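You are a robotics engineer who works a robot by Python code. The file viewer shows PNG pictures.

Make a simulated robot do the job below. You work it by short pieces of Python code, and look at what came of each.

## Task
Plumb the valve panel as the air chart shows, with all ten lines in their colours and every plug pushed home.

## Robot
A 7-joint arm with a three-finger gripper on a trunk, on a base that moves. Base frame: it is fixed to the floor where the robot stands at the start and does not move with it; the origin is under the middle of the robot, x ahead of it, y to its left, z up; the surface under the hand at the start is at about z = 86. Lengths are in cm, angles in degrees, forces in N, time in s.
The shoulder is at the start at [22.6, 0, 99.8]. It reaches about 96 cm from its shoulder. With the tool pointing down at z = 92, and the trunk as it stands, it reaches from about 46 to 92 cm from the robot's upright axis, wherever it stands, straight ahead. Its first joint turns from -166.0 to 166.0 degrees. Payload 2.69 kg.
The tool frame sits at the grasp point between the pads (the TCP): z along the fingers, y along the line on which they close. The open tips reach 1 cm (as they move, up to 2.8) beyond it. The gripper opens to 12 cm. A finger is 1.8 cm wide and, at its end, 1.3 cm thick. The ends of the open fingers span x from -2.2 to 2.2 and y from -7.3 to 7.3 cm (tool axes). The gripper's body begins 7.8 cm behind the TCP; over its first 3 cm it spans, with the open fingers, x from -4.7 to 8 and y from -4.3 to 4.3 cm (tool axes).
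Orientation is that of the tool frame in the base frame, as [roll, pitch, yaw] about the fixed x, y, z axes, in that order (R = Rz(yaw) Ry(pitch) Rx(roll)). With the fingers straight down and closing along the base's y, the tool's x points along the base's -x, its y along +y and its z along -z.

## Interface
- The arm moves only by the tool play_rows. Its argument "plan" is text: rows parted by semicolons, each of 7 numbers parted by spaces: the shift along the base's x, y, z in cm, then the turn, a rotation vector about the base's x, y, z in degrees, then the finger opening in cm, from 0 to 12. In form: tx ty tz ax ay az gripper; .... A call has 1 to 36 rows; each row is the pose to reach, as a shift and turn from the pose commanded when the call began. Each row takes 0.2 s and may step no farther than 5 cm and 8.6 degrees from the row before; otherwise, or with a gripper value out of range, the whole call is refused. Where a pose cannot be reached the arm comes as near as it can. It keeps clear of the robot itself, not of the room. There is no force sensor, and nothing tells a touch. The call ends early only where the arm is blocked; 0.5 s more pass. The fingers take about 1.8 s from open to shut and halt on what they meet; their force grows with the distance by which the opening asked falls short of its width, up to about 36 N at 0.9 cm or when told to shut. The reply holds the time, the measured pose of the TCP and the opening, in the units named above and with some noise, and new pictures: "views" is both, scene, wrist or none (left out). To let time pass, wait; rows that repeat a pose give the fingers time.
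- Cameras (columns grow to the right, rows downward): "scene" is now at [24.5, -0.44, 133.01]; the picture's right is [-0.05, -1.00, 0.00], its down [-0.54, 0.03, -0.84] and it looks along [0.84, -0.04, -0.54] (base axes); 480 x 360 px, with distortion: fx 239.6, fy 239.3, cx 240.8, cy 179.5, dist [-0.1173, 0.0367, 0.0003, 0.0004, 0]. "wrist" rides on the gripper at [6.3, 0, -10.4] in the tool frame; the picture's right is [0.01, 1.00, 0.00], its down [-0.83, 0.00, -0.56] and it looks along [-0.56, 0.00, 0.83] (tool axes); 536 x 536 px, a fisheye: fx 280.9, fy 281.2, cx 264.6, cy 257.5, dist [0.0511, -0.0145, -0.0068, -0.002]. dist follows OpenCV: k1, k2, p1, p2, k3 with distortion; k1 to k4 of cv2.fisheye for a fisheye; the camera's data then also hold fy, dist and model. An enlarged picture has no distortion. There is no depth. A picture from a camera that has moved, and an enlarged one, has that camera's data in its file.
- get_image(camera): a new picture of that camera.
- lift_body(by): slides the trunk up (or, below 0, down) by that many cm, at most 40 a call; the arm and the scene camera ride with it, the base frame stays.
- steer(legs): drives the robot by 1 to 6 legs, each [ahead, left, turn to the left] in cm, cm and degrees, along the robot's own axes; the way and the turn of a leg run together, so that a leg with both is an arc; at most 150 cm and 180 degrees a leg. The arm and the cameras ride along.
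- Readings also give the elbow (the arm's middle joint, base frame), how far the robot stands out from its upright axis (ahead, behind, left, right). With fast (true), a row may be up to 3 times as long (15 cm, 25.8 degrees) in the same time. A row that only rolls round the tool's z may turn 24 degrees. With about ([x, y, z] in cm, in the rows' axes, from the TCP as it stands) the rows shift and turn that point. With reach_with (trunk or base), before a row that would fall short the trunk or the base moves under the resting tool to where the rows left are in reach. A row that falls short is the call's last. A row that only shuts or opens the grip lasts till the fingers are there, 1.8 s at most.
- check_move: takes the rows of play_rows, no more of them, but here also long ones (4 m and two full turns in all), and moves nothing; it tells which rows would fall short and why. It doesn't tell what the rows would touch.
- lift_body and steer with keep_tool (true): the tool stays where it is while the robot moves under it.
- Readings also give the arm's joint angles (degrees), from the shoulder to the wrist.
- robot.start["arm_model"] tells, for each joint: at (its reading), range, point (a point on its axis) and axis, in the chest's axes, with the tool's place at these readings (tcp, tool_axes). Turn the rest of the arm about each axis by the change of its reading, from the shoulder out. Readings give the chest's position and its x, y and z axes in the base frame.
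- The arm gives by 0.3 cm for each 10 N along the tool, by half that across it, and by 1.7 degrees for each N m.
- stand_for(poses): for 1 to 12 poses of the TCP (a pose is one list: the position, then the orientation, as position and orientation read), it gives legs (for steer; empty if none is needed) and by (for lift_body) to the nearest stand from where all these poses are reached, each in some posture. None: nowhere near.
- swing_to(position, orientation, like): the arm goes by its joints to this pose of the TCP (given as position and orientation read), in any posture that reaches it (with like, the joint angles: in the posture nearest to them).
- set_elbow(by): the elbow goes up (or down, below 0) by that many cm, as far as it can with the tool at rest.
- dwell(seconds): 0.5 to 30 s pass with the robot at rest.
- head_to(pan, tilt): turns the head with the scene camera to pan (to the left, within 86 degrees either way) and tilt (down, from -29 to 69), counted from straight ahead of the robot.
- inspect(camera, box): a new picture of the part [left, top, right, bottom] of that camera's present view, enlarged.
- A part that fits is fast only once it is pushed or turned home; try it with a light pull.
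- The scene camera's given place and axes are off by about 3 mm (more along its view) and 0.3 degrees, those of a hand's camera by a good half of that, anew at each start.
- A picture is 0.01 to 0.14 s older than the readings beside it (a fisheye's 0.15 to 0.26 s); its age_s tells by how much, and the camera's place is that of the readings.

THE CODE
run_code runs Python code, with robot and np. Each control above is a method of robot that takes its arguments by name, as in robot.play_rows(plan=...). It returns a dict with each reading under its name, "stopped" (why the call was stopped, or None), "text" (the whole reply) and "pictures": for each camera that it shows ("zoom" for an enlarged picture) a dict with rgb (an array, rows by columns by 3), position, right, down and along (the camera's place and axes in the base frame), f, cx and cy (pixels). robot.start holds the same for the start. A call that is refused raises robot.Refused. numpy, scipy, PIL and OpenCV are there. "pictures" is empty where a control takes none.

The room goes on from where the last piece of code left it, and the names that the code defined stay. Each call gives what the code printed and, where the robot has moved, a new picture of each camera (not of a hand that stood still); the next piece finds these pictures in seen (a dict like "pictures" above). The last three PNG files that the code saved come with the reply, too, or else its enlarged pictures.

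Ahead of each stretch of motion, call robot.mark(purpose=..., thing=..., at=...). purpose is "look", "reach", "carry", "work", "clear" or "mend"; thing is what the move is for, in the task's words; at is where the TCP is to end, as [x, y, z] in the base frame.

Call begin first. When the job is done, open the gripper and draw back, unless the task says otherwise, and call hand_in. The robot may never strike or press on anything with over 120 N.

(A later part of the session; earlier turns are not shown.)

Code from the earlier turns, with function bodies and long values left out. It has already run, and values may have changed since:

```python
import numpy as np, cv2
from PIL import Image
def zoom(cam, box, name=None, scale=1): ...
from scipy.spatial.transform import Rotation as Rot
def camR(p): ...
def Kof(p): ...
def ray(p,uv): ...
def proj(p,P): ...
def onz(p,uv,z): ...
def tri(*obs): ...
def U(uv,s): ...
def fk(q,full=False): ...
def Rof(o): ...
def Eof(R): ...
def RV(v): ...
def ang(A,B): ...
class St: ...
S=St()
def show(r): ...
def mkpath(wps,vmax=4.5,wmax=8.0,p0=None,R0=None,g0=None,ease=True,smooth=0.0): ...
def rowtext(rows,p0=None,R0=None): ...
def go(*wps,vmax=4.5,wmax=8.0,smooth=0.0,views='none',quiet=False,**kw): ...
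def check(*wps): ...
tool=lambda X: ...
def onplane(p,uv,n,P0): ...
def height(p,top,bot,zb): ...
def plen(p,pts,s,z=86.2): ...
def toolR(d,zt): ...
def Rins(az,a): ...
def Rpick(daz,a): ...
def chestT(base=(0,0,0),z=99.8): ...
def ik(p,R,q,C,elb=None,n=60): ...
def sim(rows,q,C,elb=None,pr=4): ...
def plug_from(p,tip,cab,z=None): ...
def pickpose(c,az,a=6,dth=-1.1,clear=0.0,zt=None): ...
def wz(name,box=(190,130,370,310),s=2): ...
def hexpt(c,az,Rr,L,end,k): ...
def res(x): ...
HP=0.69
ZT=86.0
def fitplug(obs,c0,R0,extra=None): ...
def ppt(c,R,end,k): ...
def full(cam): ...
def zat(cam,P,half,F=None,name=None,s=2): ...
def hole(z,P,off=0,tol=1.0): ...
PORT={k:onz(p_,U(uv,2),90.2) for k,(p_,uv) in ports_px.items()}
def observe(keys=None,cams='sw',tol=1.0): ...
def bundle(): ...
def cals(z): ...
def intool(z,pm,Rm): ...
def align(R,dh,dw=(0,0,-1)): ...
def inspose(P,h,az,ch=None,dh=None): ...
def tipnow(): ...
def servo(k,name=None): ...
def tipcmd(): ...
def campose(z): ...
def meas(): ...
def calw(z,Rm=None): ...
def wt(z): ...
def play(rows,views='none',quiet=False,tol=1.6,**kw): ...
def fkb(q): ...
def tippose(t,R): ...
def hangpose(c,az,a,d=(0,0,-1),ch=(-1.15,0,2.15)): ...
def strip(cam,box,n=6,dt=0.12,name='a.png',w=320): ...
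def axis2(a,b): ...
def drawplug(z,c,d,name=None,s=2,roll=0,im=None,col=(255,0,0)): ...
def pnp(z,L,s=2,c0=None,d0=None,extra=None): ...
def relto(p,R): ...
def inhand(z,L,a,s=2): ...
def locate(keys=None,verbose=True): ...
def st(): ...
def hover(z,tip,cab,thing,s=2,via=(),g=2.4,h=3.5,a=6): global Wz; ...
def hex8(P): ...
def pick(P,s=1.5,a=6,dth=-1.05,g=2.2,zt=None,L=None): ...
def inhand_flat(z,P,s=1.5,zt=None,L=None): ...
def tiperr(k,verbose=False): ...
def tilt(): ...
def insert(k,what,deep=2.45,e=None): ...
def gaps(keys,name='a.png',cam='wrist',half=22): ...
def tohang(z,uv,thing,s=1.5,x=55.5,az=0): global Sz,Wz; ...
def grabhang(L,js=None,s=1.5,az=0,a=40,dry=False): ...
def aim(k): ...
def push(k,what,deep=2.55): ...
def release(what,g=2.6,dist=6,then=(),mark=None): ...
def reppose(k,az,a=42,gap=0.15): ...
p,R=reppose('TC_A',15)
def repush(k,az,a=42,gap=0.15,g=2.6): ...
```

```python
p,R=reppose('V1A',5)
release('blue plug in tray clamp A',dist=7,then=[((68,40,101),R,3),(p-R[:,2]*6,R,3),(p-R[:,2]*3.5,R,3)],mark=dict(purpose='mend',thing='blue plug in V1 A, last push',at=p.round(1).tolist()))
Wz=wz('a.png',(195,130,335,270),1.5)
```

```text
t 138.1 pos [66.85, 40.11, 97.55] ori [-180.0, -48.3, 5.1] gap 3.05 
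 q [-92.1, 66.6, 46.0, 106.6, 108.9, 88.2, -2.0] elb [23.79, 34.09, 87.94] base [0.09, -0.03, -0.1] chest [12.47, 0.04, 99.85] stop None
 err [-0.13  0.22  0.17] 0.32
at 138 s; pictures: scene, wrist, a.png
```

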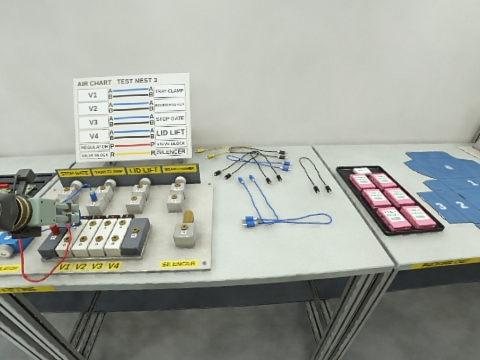

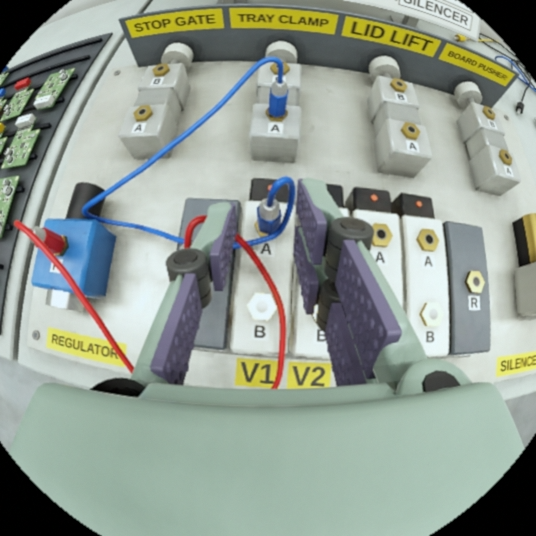

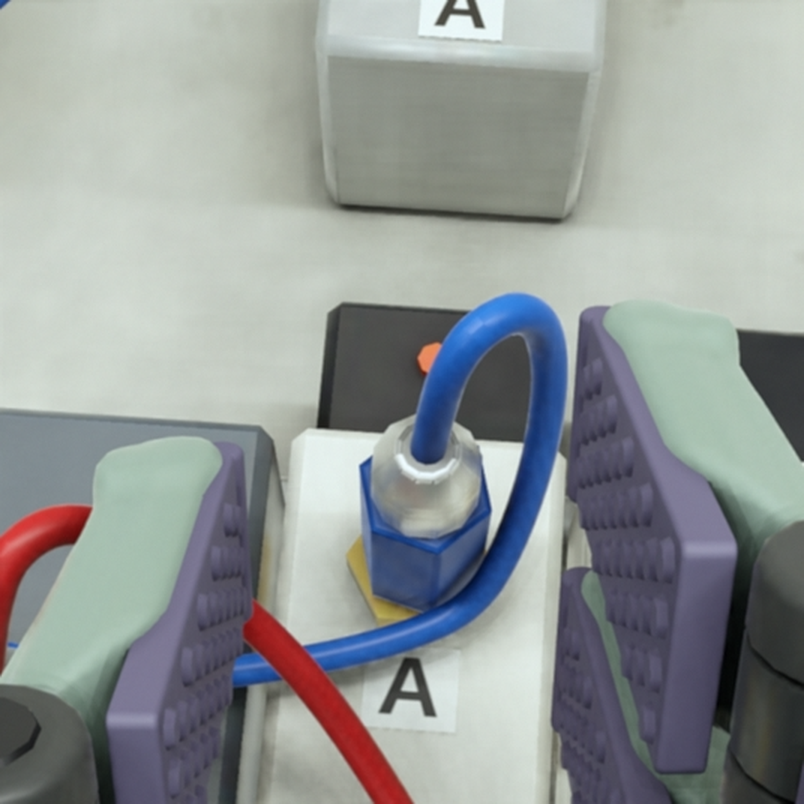

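```python
k='V1A'; p,R=hangpose(PORT[k]+[0,0,1.25],5,42,ch=(-1.6,0,2.3)); sh=locate(); pm,Rm=meas(); p=p+0.8*(S.p-pm-sh)
go((p-R[:,2]*2.8,R,1.95),(p,R,1.95),vmax=1.0,quiet=True); t0=tilt(); r=go((None,None,0),quiet=True); print(r['finger_gap'])
Wz=wz('a.png',(215,190,315,290),1.5)
```

```text
shift [ 0.09  0.02 -0.03] {'SG_A': 0.05, 'LL_A': 0.01, 'LL_B': 0.06, 'V3A': 0.02, 'V4A': 0.03}
1.4
at 141 s; pictures: scene, wrist, a.png
```

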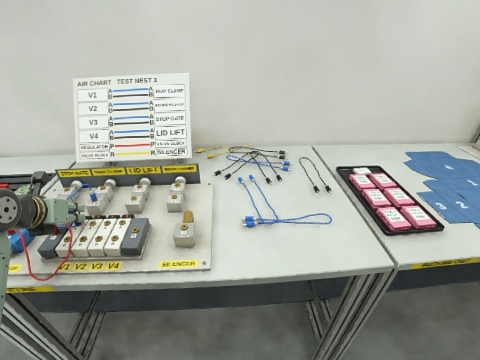

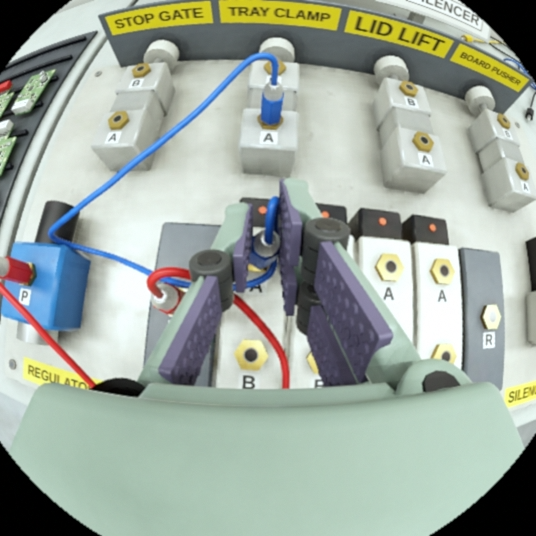

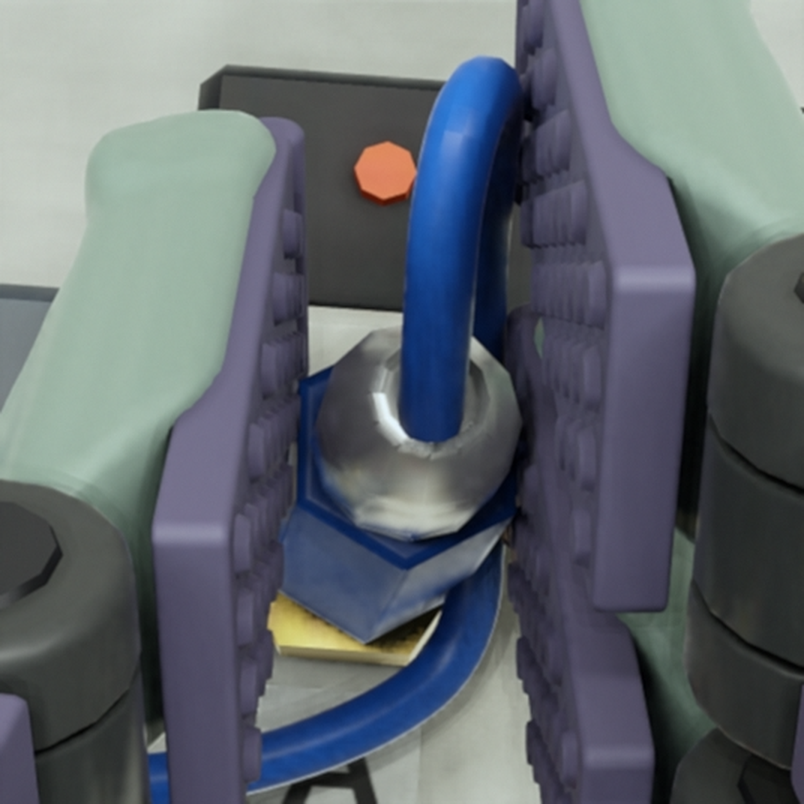

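```python
z1=zoom('wrist',(225,210,305,310)); s0=meas()[0]+locate(verbose=False)
go((p+[0,0,-1.45],None,0),vmax=0.35,quiet=True,tol=2.2); z2=zoom('wrist',(225,210,305,310)); s1=meas()[0]+locate(verbose=False)
print('moved',s1-s0,'load',tilt()-t0,'give',np.array(S.r['position'])-S.p,'gap',S.r['finger_gap']); S.seat=p+[0,0,-0.2]
Image.fromarray(np.hstack([z1['rgb'],z2['rgb']])).save('a.png')
L2=zoom('scene',[228,168,338,250],'b.png',2)
```

```text
moved [-0.02 -0.01 -0.21] load 17.479237289340865 give [-0.03 -0.25  1.41] gap 1.47
at 143 s; pictures: scene, wrist, a.png, b.png
```

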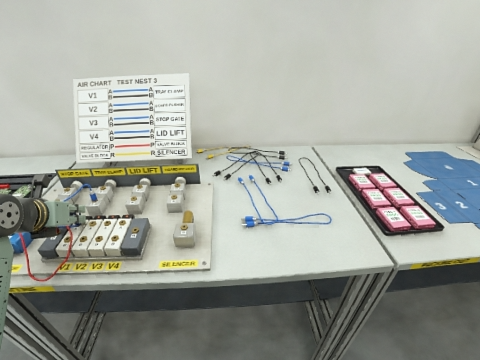

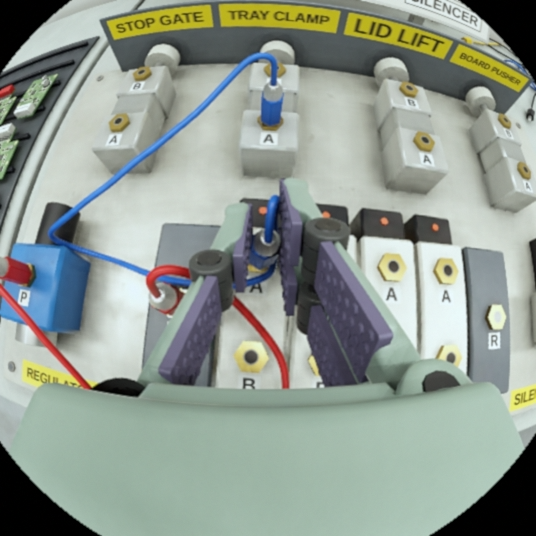

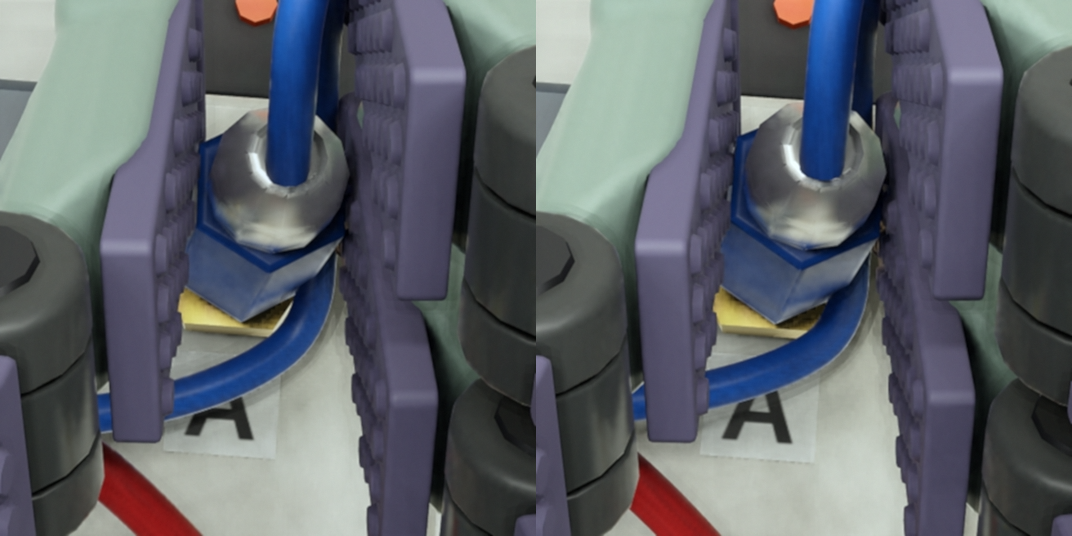

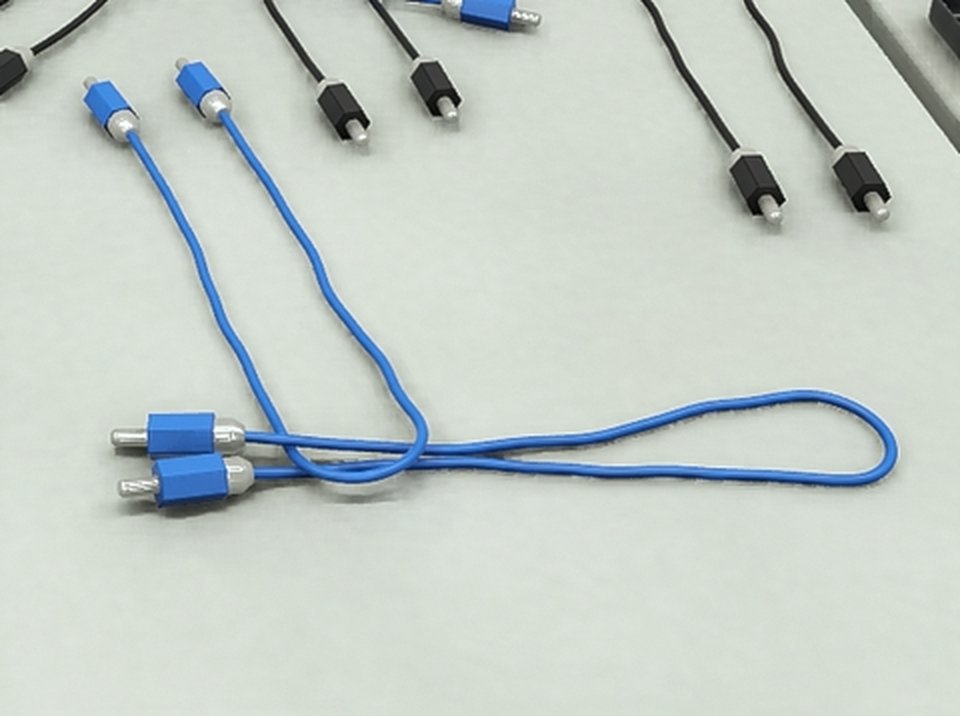

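```python
release('blue plug in V1 A',g=2.3,dist=7)
hover(cals(L2),(181,62),(222,113),'blue line, first plug',via=[((68,30,108),Rins(10,60),2.4),((80,10,104),Rpick(-90,0),2.4)],g=2.4)
```

```text
plug [96.63 -7.86 86.69] 18.5 4.29
would fall short: row 13, 14, 15, 16 (row 13: joint 2, 7 at its end (1 is at the shoulder); short by 3.2 cm and 15.0 degrees; no clear posture reaches the last pose from here; it does with the base 10.0 cm ahead and 0.0 to the left; it does with the tool turned by [5.0, -14.0, 0.0] degrees about the base axes; with reach_with the robot looks for a place from which the rows are in reach)
at 145 s; pictures: scene, wrist
```

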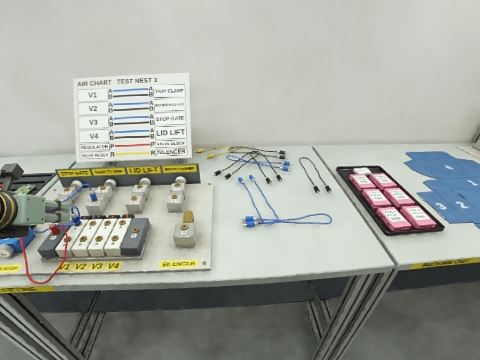

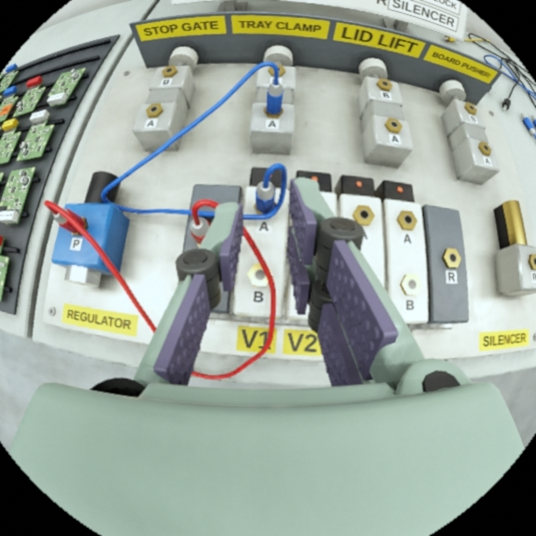

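```python
c,az,L=plug_from(cals(L2),U((181,58),2),U((222,113),2)); p,R=pickpose(c,az,dth=-1.3); print(c,az,L)
wps=[((68,30,108),Rins(-10,62),2.4),((76,10,105),Rpick(100,0),2.4),(p+[-11,0,9],R,2.4)]
check(*wps)
robot.mark(purpose='reach',thing='blue line, first plug',at=p.round(1).tolist())
r=go(*wps,smooth=1.5)
def drive(dx,dy=0,dth=0):
    b0=np.array(S.r['robot x, y, heading']); r=robot.steer(legs=[[dx,dy,dth]]); S.r=r; b1=np.array(r['robot x, y, heading'])
    A=RV([0,0,b1[2]-b0[2]]); S.p=A@(S.p-[b0[0],b0[1],0])+[b1[0],b1[1],0]; S.R=A@S.R
    print('base',b1,'stop',r['stopped'],'pos',r['position'],'cmd',S.p,'elbow',r['elbow']); return r
if not S.bad and r['elbow'][2]>100: r=drive(11); print(r['text'])
```

```text
[96.79 -7.87 86.69] 16.894122572825374 4.5963566852815685
every row is in reach
t 150.0 pos [84.14, -8.33, 98.13] ori [179.9, 6.3, -163.2] gap 2.3 
 q [-27.0, 106.4, 78.5, 68.2, 84.2, 103.5, 120.1] elb [54.65, 12.57, 110.44] base [0.09, -0.03, -0.1] chest [12.54, -0.06, 99.6] stop None
 err [-0.13  0.    0.19] 0.33
base [10.87 -0.13 -0.1 ] stop None pos [95.11, -8.25, 97.92] cmd [95.05 -8.43 97.94] elbow [65.74, 12.32, 110.57]
time: 151.6
position: [95.11, -8.25, 97.92]
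orientation: [-180.0, 6.2, -163.0]
finger_gap: 2.3
joint angles: [-27.0, 106.4, 78.5, 68.0, 84.2, 103.5, 120.1]
elbow: [65.74, 12.32, 110.57]
trunk travel left (down, up): [-57.4, 3.9]
robot x, y, heading: [10.87, -0.13, -0.1]
stands out: [88.1, 30.6, 30.6, 30.6]
chest position: [23.47, 0.08, 99.72]
chest axes: [[1.0, 0.0, 0.0003], [0.0, 1.0, 0.0001], [-0.0003, -0.0001, 1.0]]
head pan, tilt: [-2.8, 32.9]
at 152 s; pictures: scene, wrist
```

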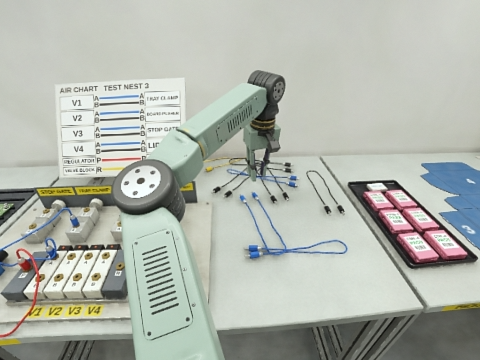

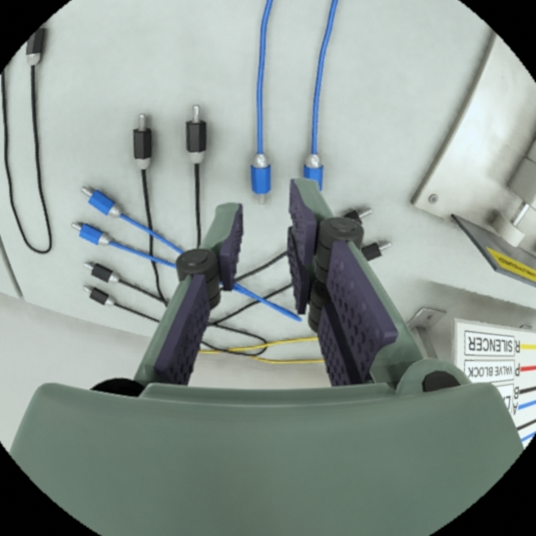

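```python
S.az=az
Wz=zat('wrist',c,42,None,'a.png',1.5)
```

```text
at 152 s; pictures: a.png
```

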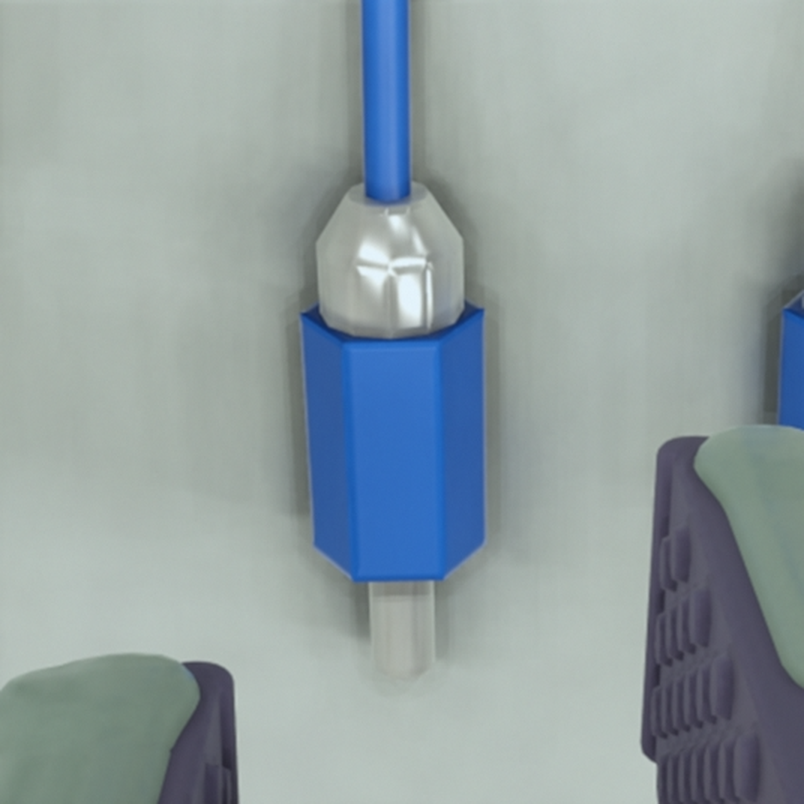

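```python
def pick(P,s=1.5,a=6,dth=-1.3,g=2.2,zt=None,L=None,lat=0):
    zt=ZT if zt is None else zt
    d0=(np.cos(np.radians(S.az)),np.sin(np.radians(S.az)),0)
    c,d=pnp(calw(Wz),L or hex8(P),s,d0=d0,extra=lambda c,R:[(c[2]-zt-HP)/0.02,R[2,2]/0.01])
    az=np.degrees(np.arctan2(d[1],d[0])); p,R=pickpose(c,az,a=a,dth=dth,clear=-0.1,zt=zt)
    pm,Rm=meas(); off=S.p-pm; p[:2]+=0.6*off[:2]; p=p+R[:,1]*lat
    rows=mkpath([(p+[0,0,2.0],R,g)],3.0,6,ease=False)+[(p+[0,0,h],R,g) for h in (1.0,0.4,0.0)]
    play(rows,quiet=True); print('give',meas()[0]-S.p,np.array(S.r['position'])-S.p)
    r=go((None,None,0),quiet=True); print('gap',r['finger_gap'])
    globals()['Wz']=wz('a.png',(215,190,315,290),1.5)
pick([(300,314),(347,342),(441,340),(484,310),(313,543),(353,581),(442,579),(485,541)])
```

```text
fit [96.98 -7.95 86.68] axis [0.951, 0.308, -0.005] res 1.6 sd [0.01 0.01 0.02 0.61 0.39 0.22]
give [0.2  0.19 0.24] [0.15 0.21 0.22]
gap 1.58
at 154 s; pictures: scene, wrist, a.png
```

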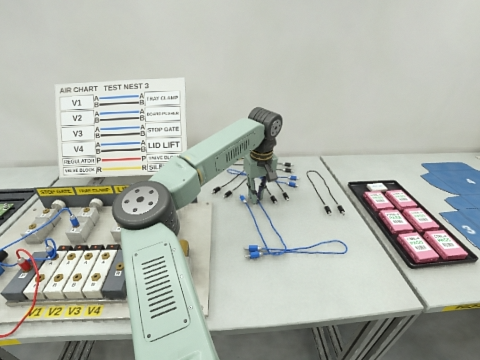

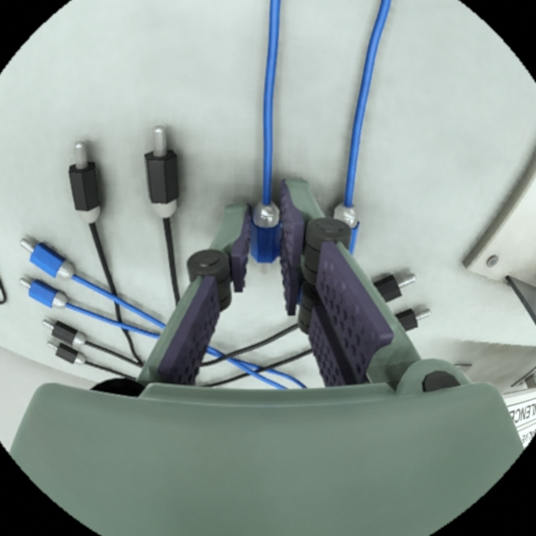

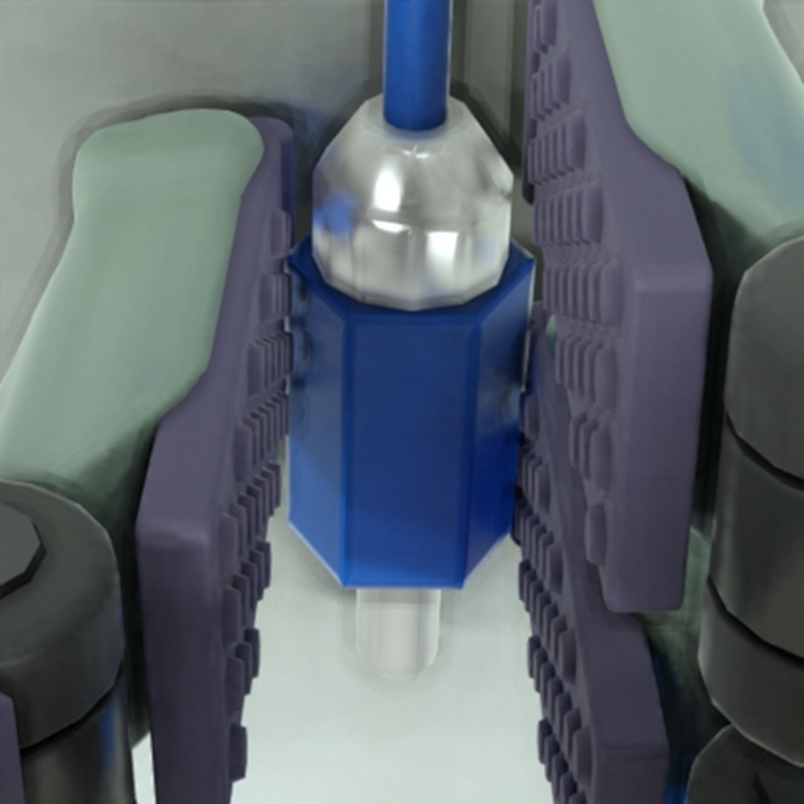

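```python
d=S.R@[-1,0,0.1]; d[2]=0; d/=np.linalg.norm(d); p0=S.p.copy()
robot.mark(purpose='mend',thing='blue line, first plug, grip further back',at=(p0-d*0.3).round(1).tolist())
play([(p0+[0,0,0.1],S.R,2.0),(p0+[0,0,0.4]-d*0.2,S.R,2.0),(p0-d*0.33+[0,0,0.2],S.R,2.0),(p0-d*0.33,S.R,2.0)],quiet=True); r=go((None,None,0),quiet=True); print(r['finger_gap'])
Wz=wz('a.png',(215,190,315,290),1.5)
```

```text
1.55
at 156 s; pictures: scene, wrist, a.png
```

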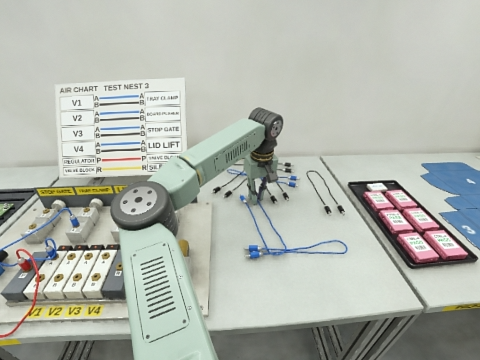

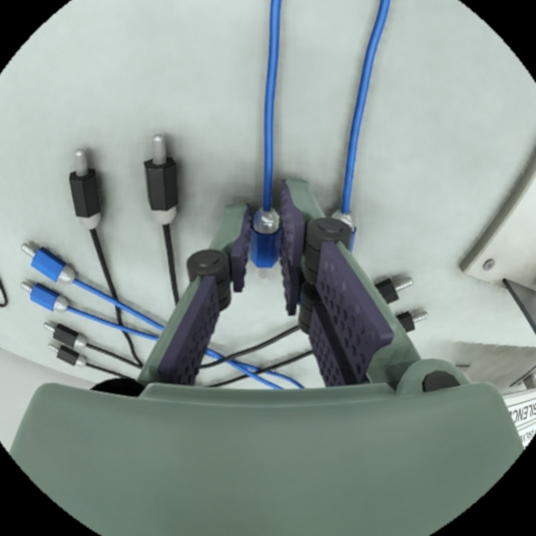

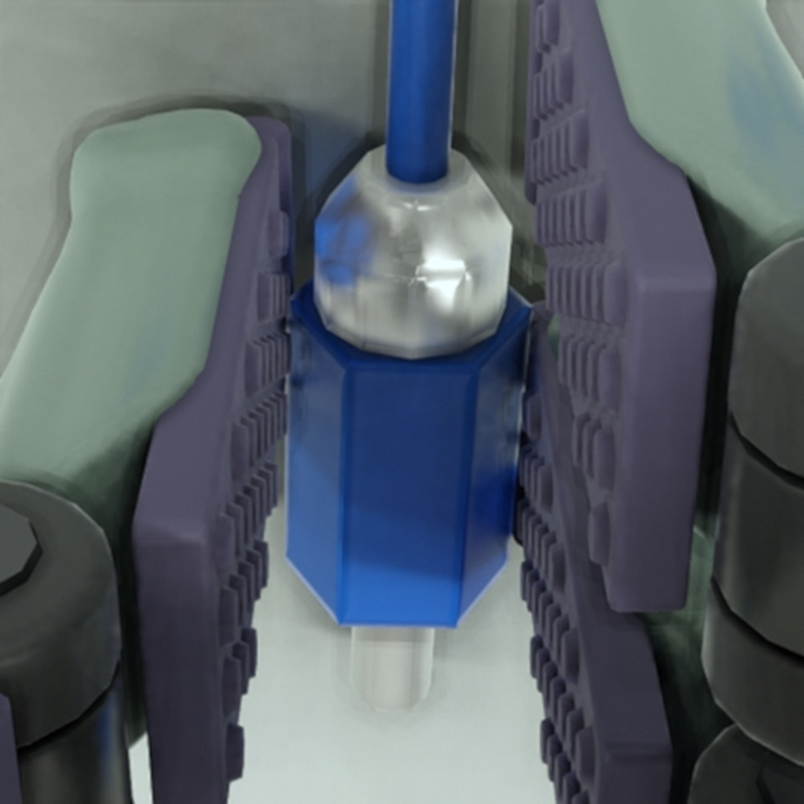

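```python
CH,DH=inhand_flat(Wz,[(291,305),(345,364),(474,366),(532,307),(286,558),(338,625),(457,627),(510,563)])
robot.mark(purpose='carry',thing='blue line, first plug to V2 A',at=[68,36.5,93.7])
r=go((S.p+[-1,0,4],None,0),((88,-5,106),Rpick(70,0),0),smooth=0.5,vmax=3.5,quiet=True)
r=drive(-10.8)
wps=[((72,-4,120),Rins(-50,60),0),((62,6,131),Rins(-40,30),0),((50,22,131),Rins(-30,14),0),((45,32,126),Rins(-22,8),0)]
check(*wps)
r=go(*wps,smooth=1.5,vmax=3.5)
```

```text
fit [96.9  -7.9  86.67] axis [0.965, 0.28, -0.005] res 4.1 sd [0.01 0.01 0.01 0.38 0.23 0.18]
in hand [-1.46  0.    2.5 ] [-1.   -0.03  0.11] corner 0.77
base [-0.24 -0.54 -0.2 ] stop None pos [77.11, -5.02, 106.08] cmd [ 76.84  -5.54 106.  ] elbow [51.3, 15.72, 115.22]
every row is in reach
t 165.2 pos [45.14, 32.59, 126.1] ori [178.9, -81.7, -21.0] gap 1.64 
 q [-102.0, 76.5, 14.0, 101.5, 59.4, 87.8, 8.9] elb [16.06, 34.82, 94.57] base [-0.28, -0.54, -0.2] chest [12.54, 0.02, 99.83] stop None
 err [0.14 0.59 0.1 ] 0.35
at 165 s; pictures: scene, wrist
```

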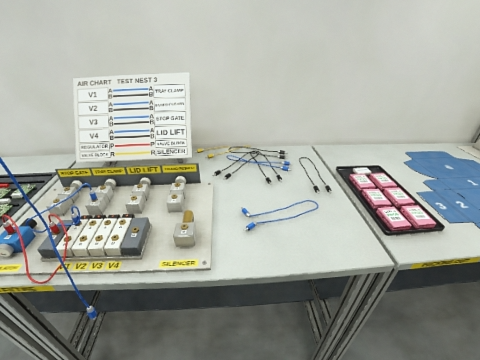

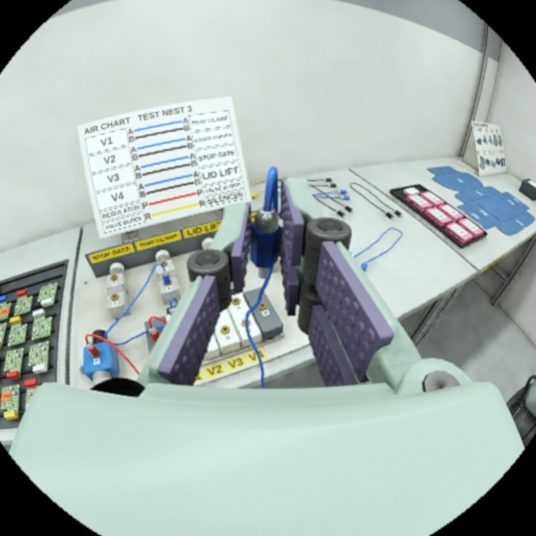

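```python
def sync():
    pm,Rm=meas(); S.p=(pm+np.array(S.r['position']))/2; S.R=Rof(S.r['orientation'])
def drive(dx,dy=0,dth=0):
    p0=(meas()[0]+np.array(S.r['position']))/2; R0=meas()[1]; r=robot.steer(legs=[[dx,dy,dth]]); S.r=r
    p1=(meas()[0]+np.array(r['position']))/2; yaw=Rot.from_matrix(meas()[1]@R0.T).as_rotvec(degrees=True)[2]
    S.p=S.p+p1-p0; S.R=RV([0,0,yaw])@S.R
    print('base',r['robot x, y, heading'],'chest',r['chest position'],'stop',r['stopped'],'pos',r['position'],'cmd',S.p,'elbow',r['elbow']); return r
S.p=S.p+[0.25,0.5,0]
p,R=inspose(PORT['V2A'],0.8,-10)
wps=[((45,31,110),Rins(-25,8),0),((48,27,100),Rins(-25,7),0),((57,27,99),Rins(-20,6),0),(p+[-3,-1.5,1.2],R,0),(p,R,0)]
check(*wps)
r=go(*wps,smooth=0.8,vmax=3.0)
Wz=wz('a.png',(215,190,315,290),1.5); Sz=zat('scene',PORT['V2A'],50,None,'b.png',1.5)
```

```text
every row is in reach
t 170.5 pos [68.2, 36.67, 96.2] ori [162.8, -82.7, 6.6] gap 1.64 
 q [-86.4, 38.2, 31.4, 110.6, 99.0, 70.2, 27.7] elb [26.03, 24.54, 73.19] base [-0.28, -0.54, -0.2] chest [12.54, 0.02, 99.83] stop None
 err [0.05 0.03 0.02] 0.77
at 171 s; pictures: scene, wrist, a.png, b.png
```

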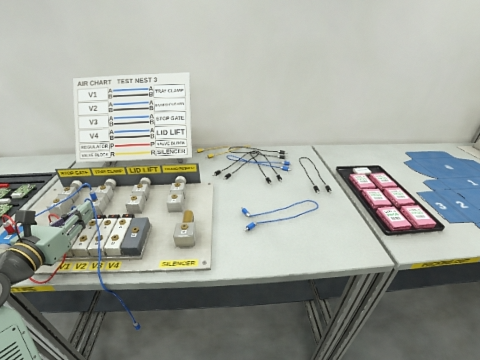

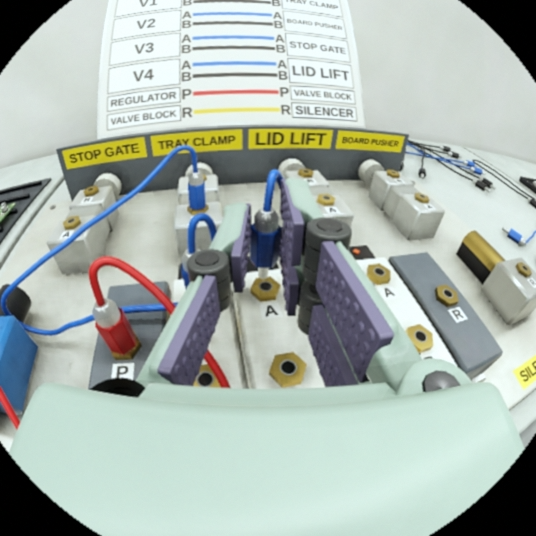

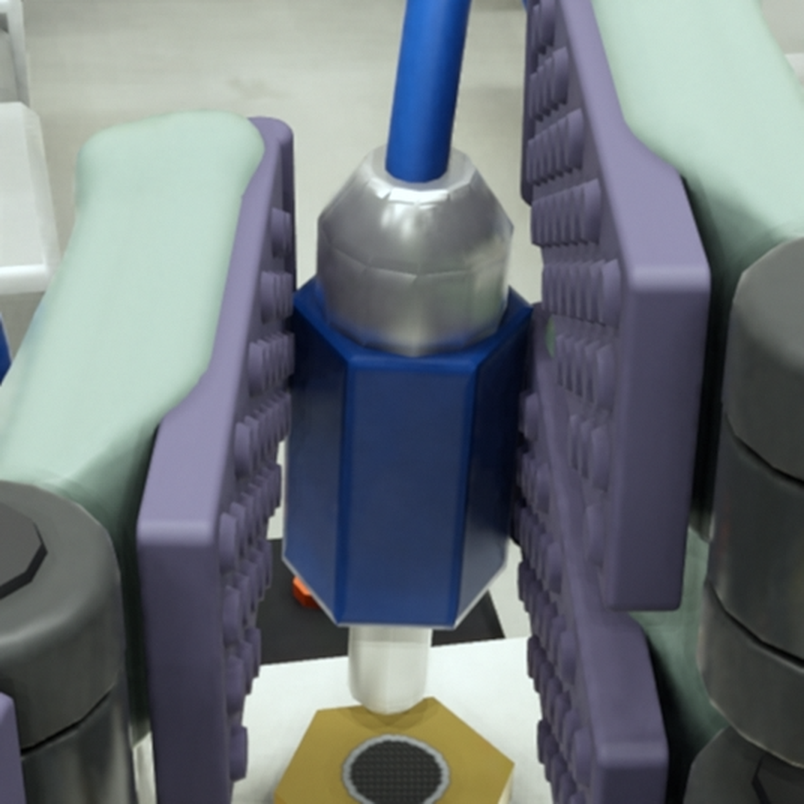

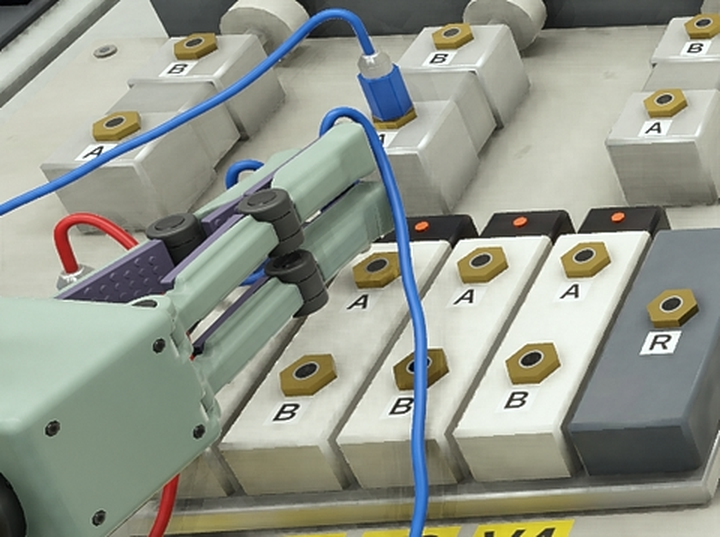

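```python
c_,d_=pnp(wt(Wz),hex8([(292,304),(345,364),(474,366),(532,308),(283,558),(336,625),(456,627),(507,563)]),1.5,d0=DH,extra=lambda c,R:[(c[2]-2.47)/0.01,(R[2,2]-0.105)/0.005]); CH,DH=c_,d_
ok=insert('V2A','blue plug in V2 A',deep=2.55,e=aim('V2A'))
Sh=zoom('scene',[70,265,190,355],'b.png',1.5)
```

```text
fit [-1.45 -0.    2.48] axis [-0.998, -0.04, 0.112] res 4.8 sd [0.01 0.   0.01 0.4  0.2  0.17]
shift [ 0.06  0.1  -0.04] {'SG_A': 0.02, 'LL_A': 0.02, 'V2A': 0.01, 'V4A': 0.01, 'V2B': 0.0, 'V4B': 0.01, 'R': 0.02}
own hole [ 0.01 -0.    0.  ] 0.28
before [-0.01  0.18  0.89]
entering [-0.01 -0.01 -0.31] load 3.6
pushed [-0.01  0.02 -1.26] load 20.1 give [-0.29  0.18  1.19]
pulled [-0.08  0.06 -1.29] load -4.9 give [-0.04  0.16 -0.28] gap 1.59
HOLDS
at 176 s; pictures: scene, wrist, a.png, b.png
```

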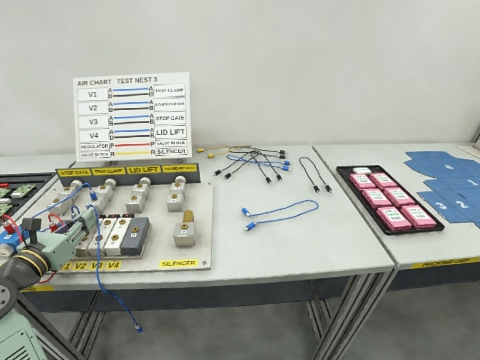

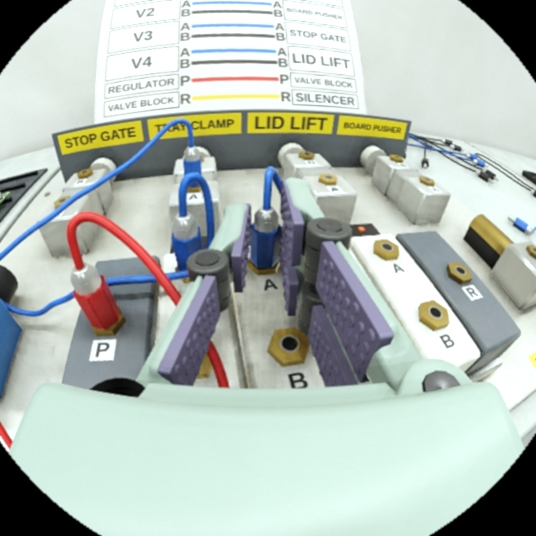

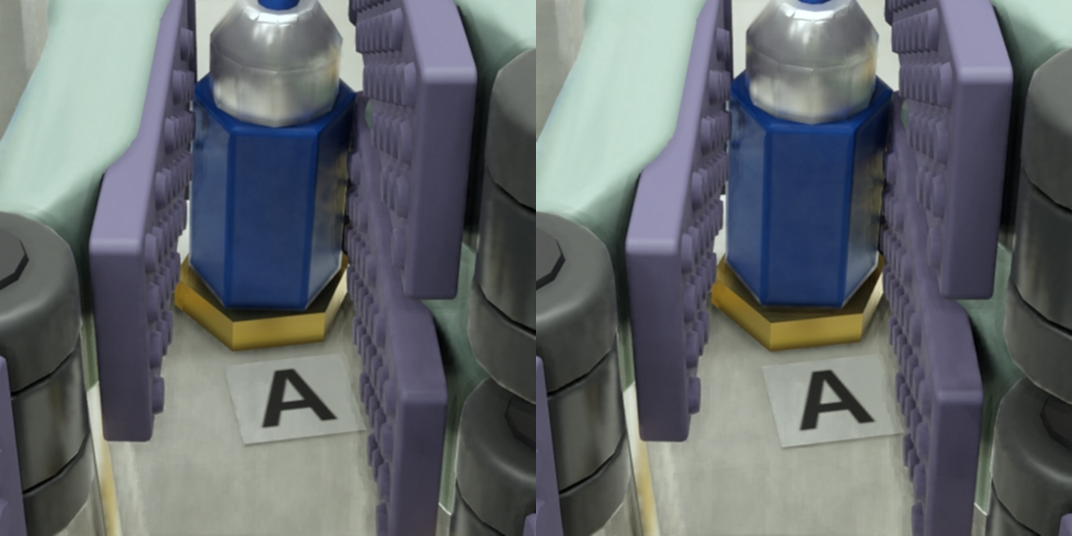

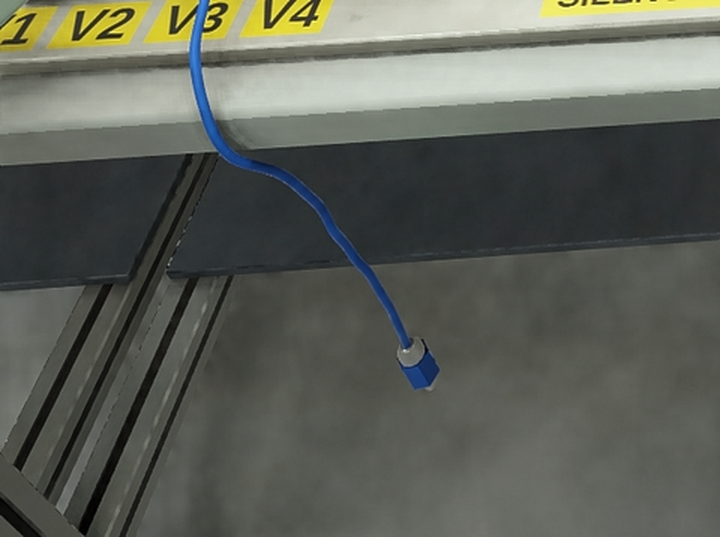

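```python
release('blue plug in V2 A',g=2.4,dist=7)
tohang(Sh,(421,370),'blue line, hanging plug',x=56.5)
```

```text
guess [56.5  27.17 62.08]
t 180.9 pos [50.79, 27.49, 68.53] ori [179.6, -49.6, 0.1] gap 4.54 
 q [-111.1, -8.5, 39.2, 136.0, 136.4, 106.0, 51.5] elb [25.61, -1.86, 63.81] base [-0.28, -0.54, -0.2] chest [12.49, 0.05, 99.71] stop None
 err [-0.18  0.32  0.05] 0.52
at 181 s; pictures: scene, wrist, a.png, b.png
```

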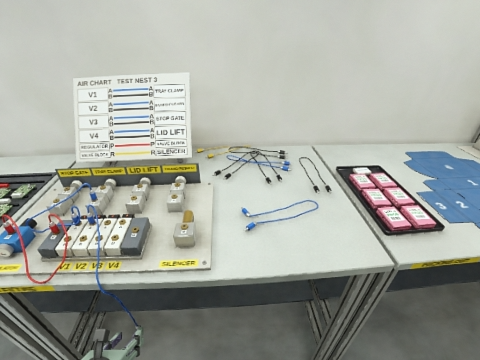

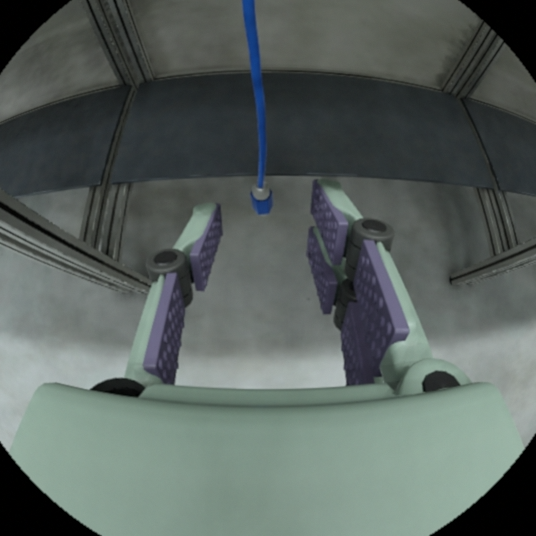

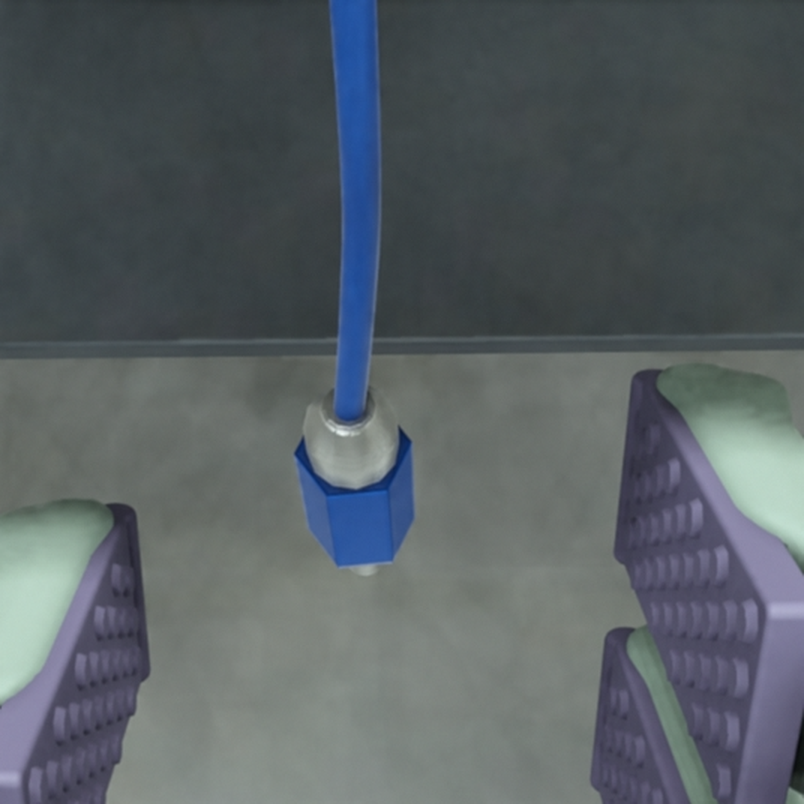

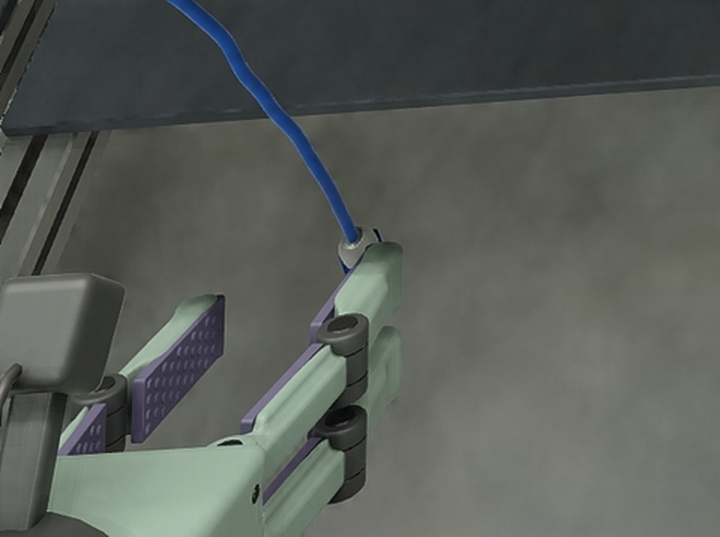

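```python
CHH=np.array([-1.42,0,2.35])
grabhang(hex8([(295,453),(328,495),(387,489),(411,443),(307,527),(336,567),(393,562),(414,515)])+[(-2.15,None,(349,407))],(353,238))
```

```text
fit [57.07 27.63 61.01] axis [-0.016, -0.046, -0.999] res 1.2 sd [0.09 0.01 0.19 0.33 0.48 0.66]
fit [57.05 27.63 61.06] axis [-0.015, -0.046, -0.999] res 1.1 sd [0.08 0.01 0.16 0.33 0.45 0.66]
gap 1.56 [-106.1, -8.0, 42.2, 126.6, 140.8, 96.3, 50.4]
at 184 s; pictures: scene, wrist, a.png
```

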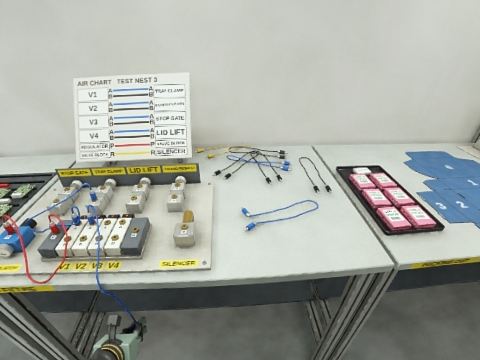

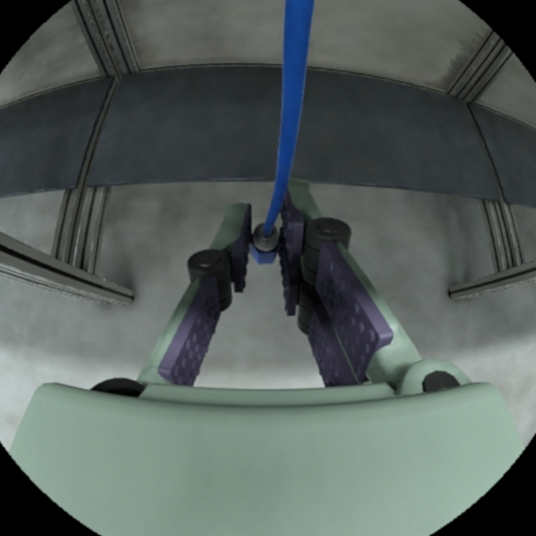

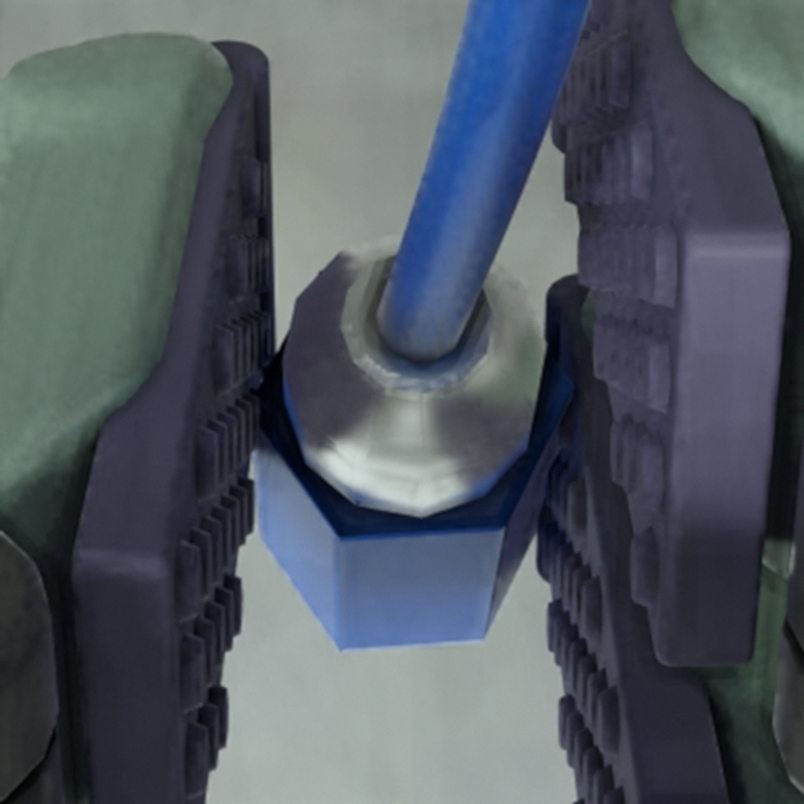

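```python
CH,DH=inhand(Wz,hex8([(255,408),(339,538),(503,529),(574,392),(258,530),(340,650),(485,639),None])+[(-2.15,None,(420,322))],40,1.5)
def carry2(k,via,thing,az=0,h=1.8):
    p,R=inspose(PORT[k],h,az); R0=inspose(PORT[k],h,0)[1]
    wps=[(S.p+[-6,1,8],None,0),((47,S.p[1]+3,88),None,0)]+[(v,R0 if i==0 else R,0) for i,v in enumerate(via)]+[(p+[0,0,4],R,0),(p,R,0)]
    r=robot.check_move(plan=rowtext(mkpath(wps,9,16)[:36]))
    if 'every row' not in r['text']: print(r['text']); return
    robot.mark(purpose='carry',thing=thing,at=(p-[0,0,h+1.3]).round(1).tolist())
    go(*wps,smooth=1.0,vmax=4.3)
    global Wz,Sz; Wz=wz('a.png',(205,190,325,310),1.5); Sz=zoom('scene',[25,160,215,290],'b.png',2)
carry2('BP_A',[(52,33,106),(68,33,122),(85,28,125),(86,24,112)],'blue line, second plug to board pusher A')
```

```text
fit [-1.46  0.02  2.29] axis [-0.761, -0.022, 0.649] res 2.8 sd [0.03 0.   0.05 0.24 0.17 0.17]
a 40.5 finger corner along plug 0.84 tip [-3.29 -0.03  3.85]
t 190.0 pos [80.07, 16.55, 98.22] ori [177.6, -49.3, 1.8] gap 1.56 
 q [-74.9, 83.0, 63.1, 113.6, 113.5, 76.2, -35.3] elb [35.02, 34.12, 96.59] base [-0.28, -0.54, -0.2] chest [12.58, -0.02, 99.45] stop None
 err [-0.15  0.1   0.17] 0.39
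at 190 s; pictures: scene, wrist, a.png, b.png
```

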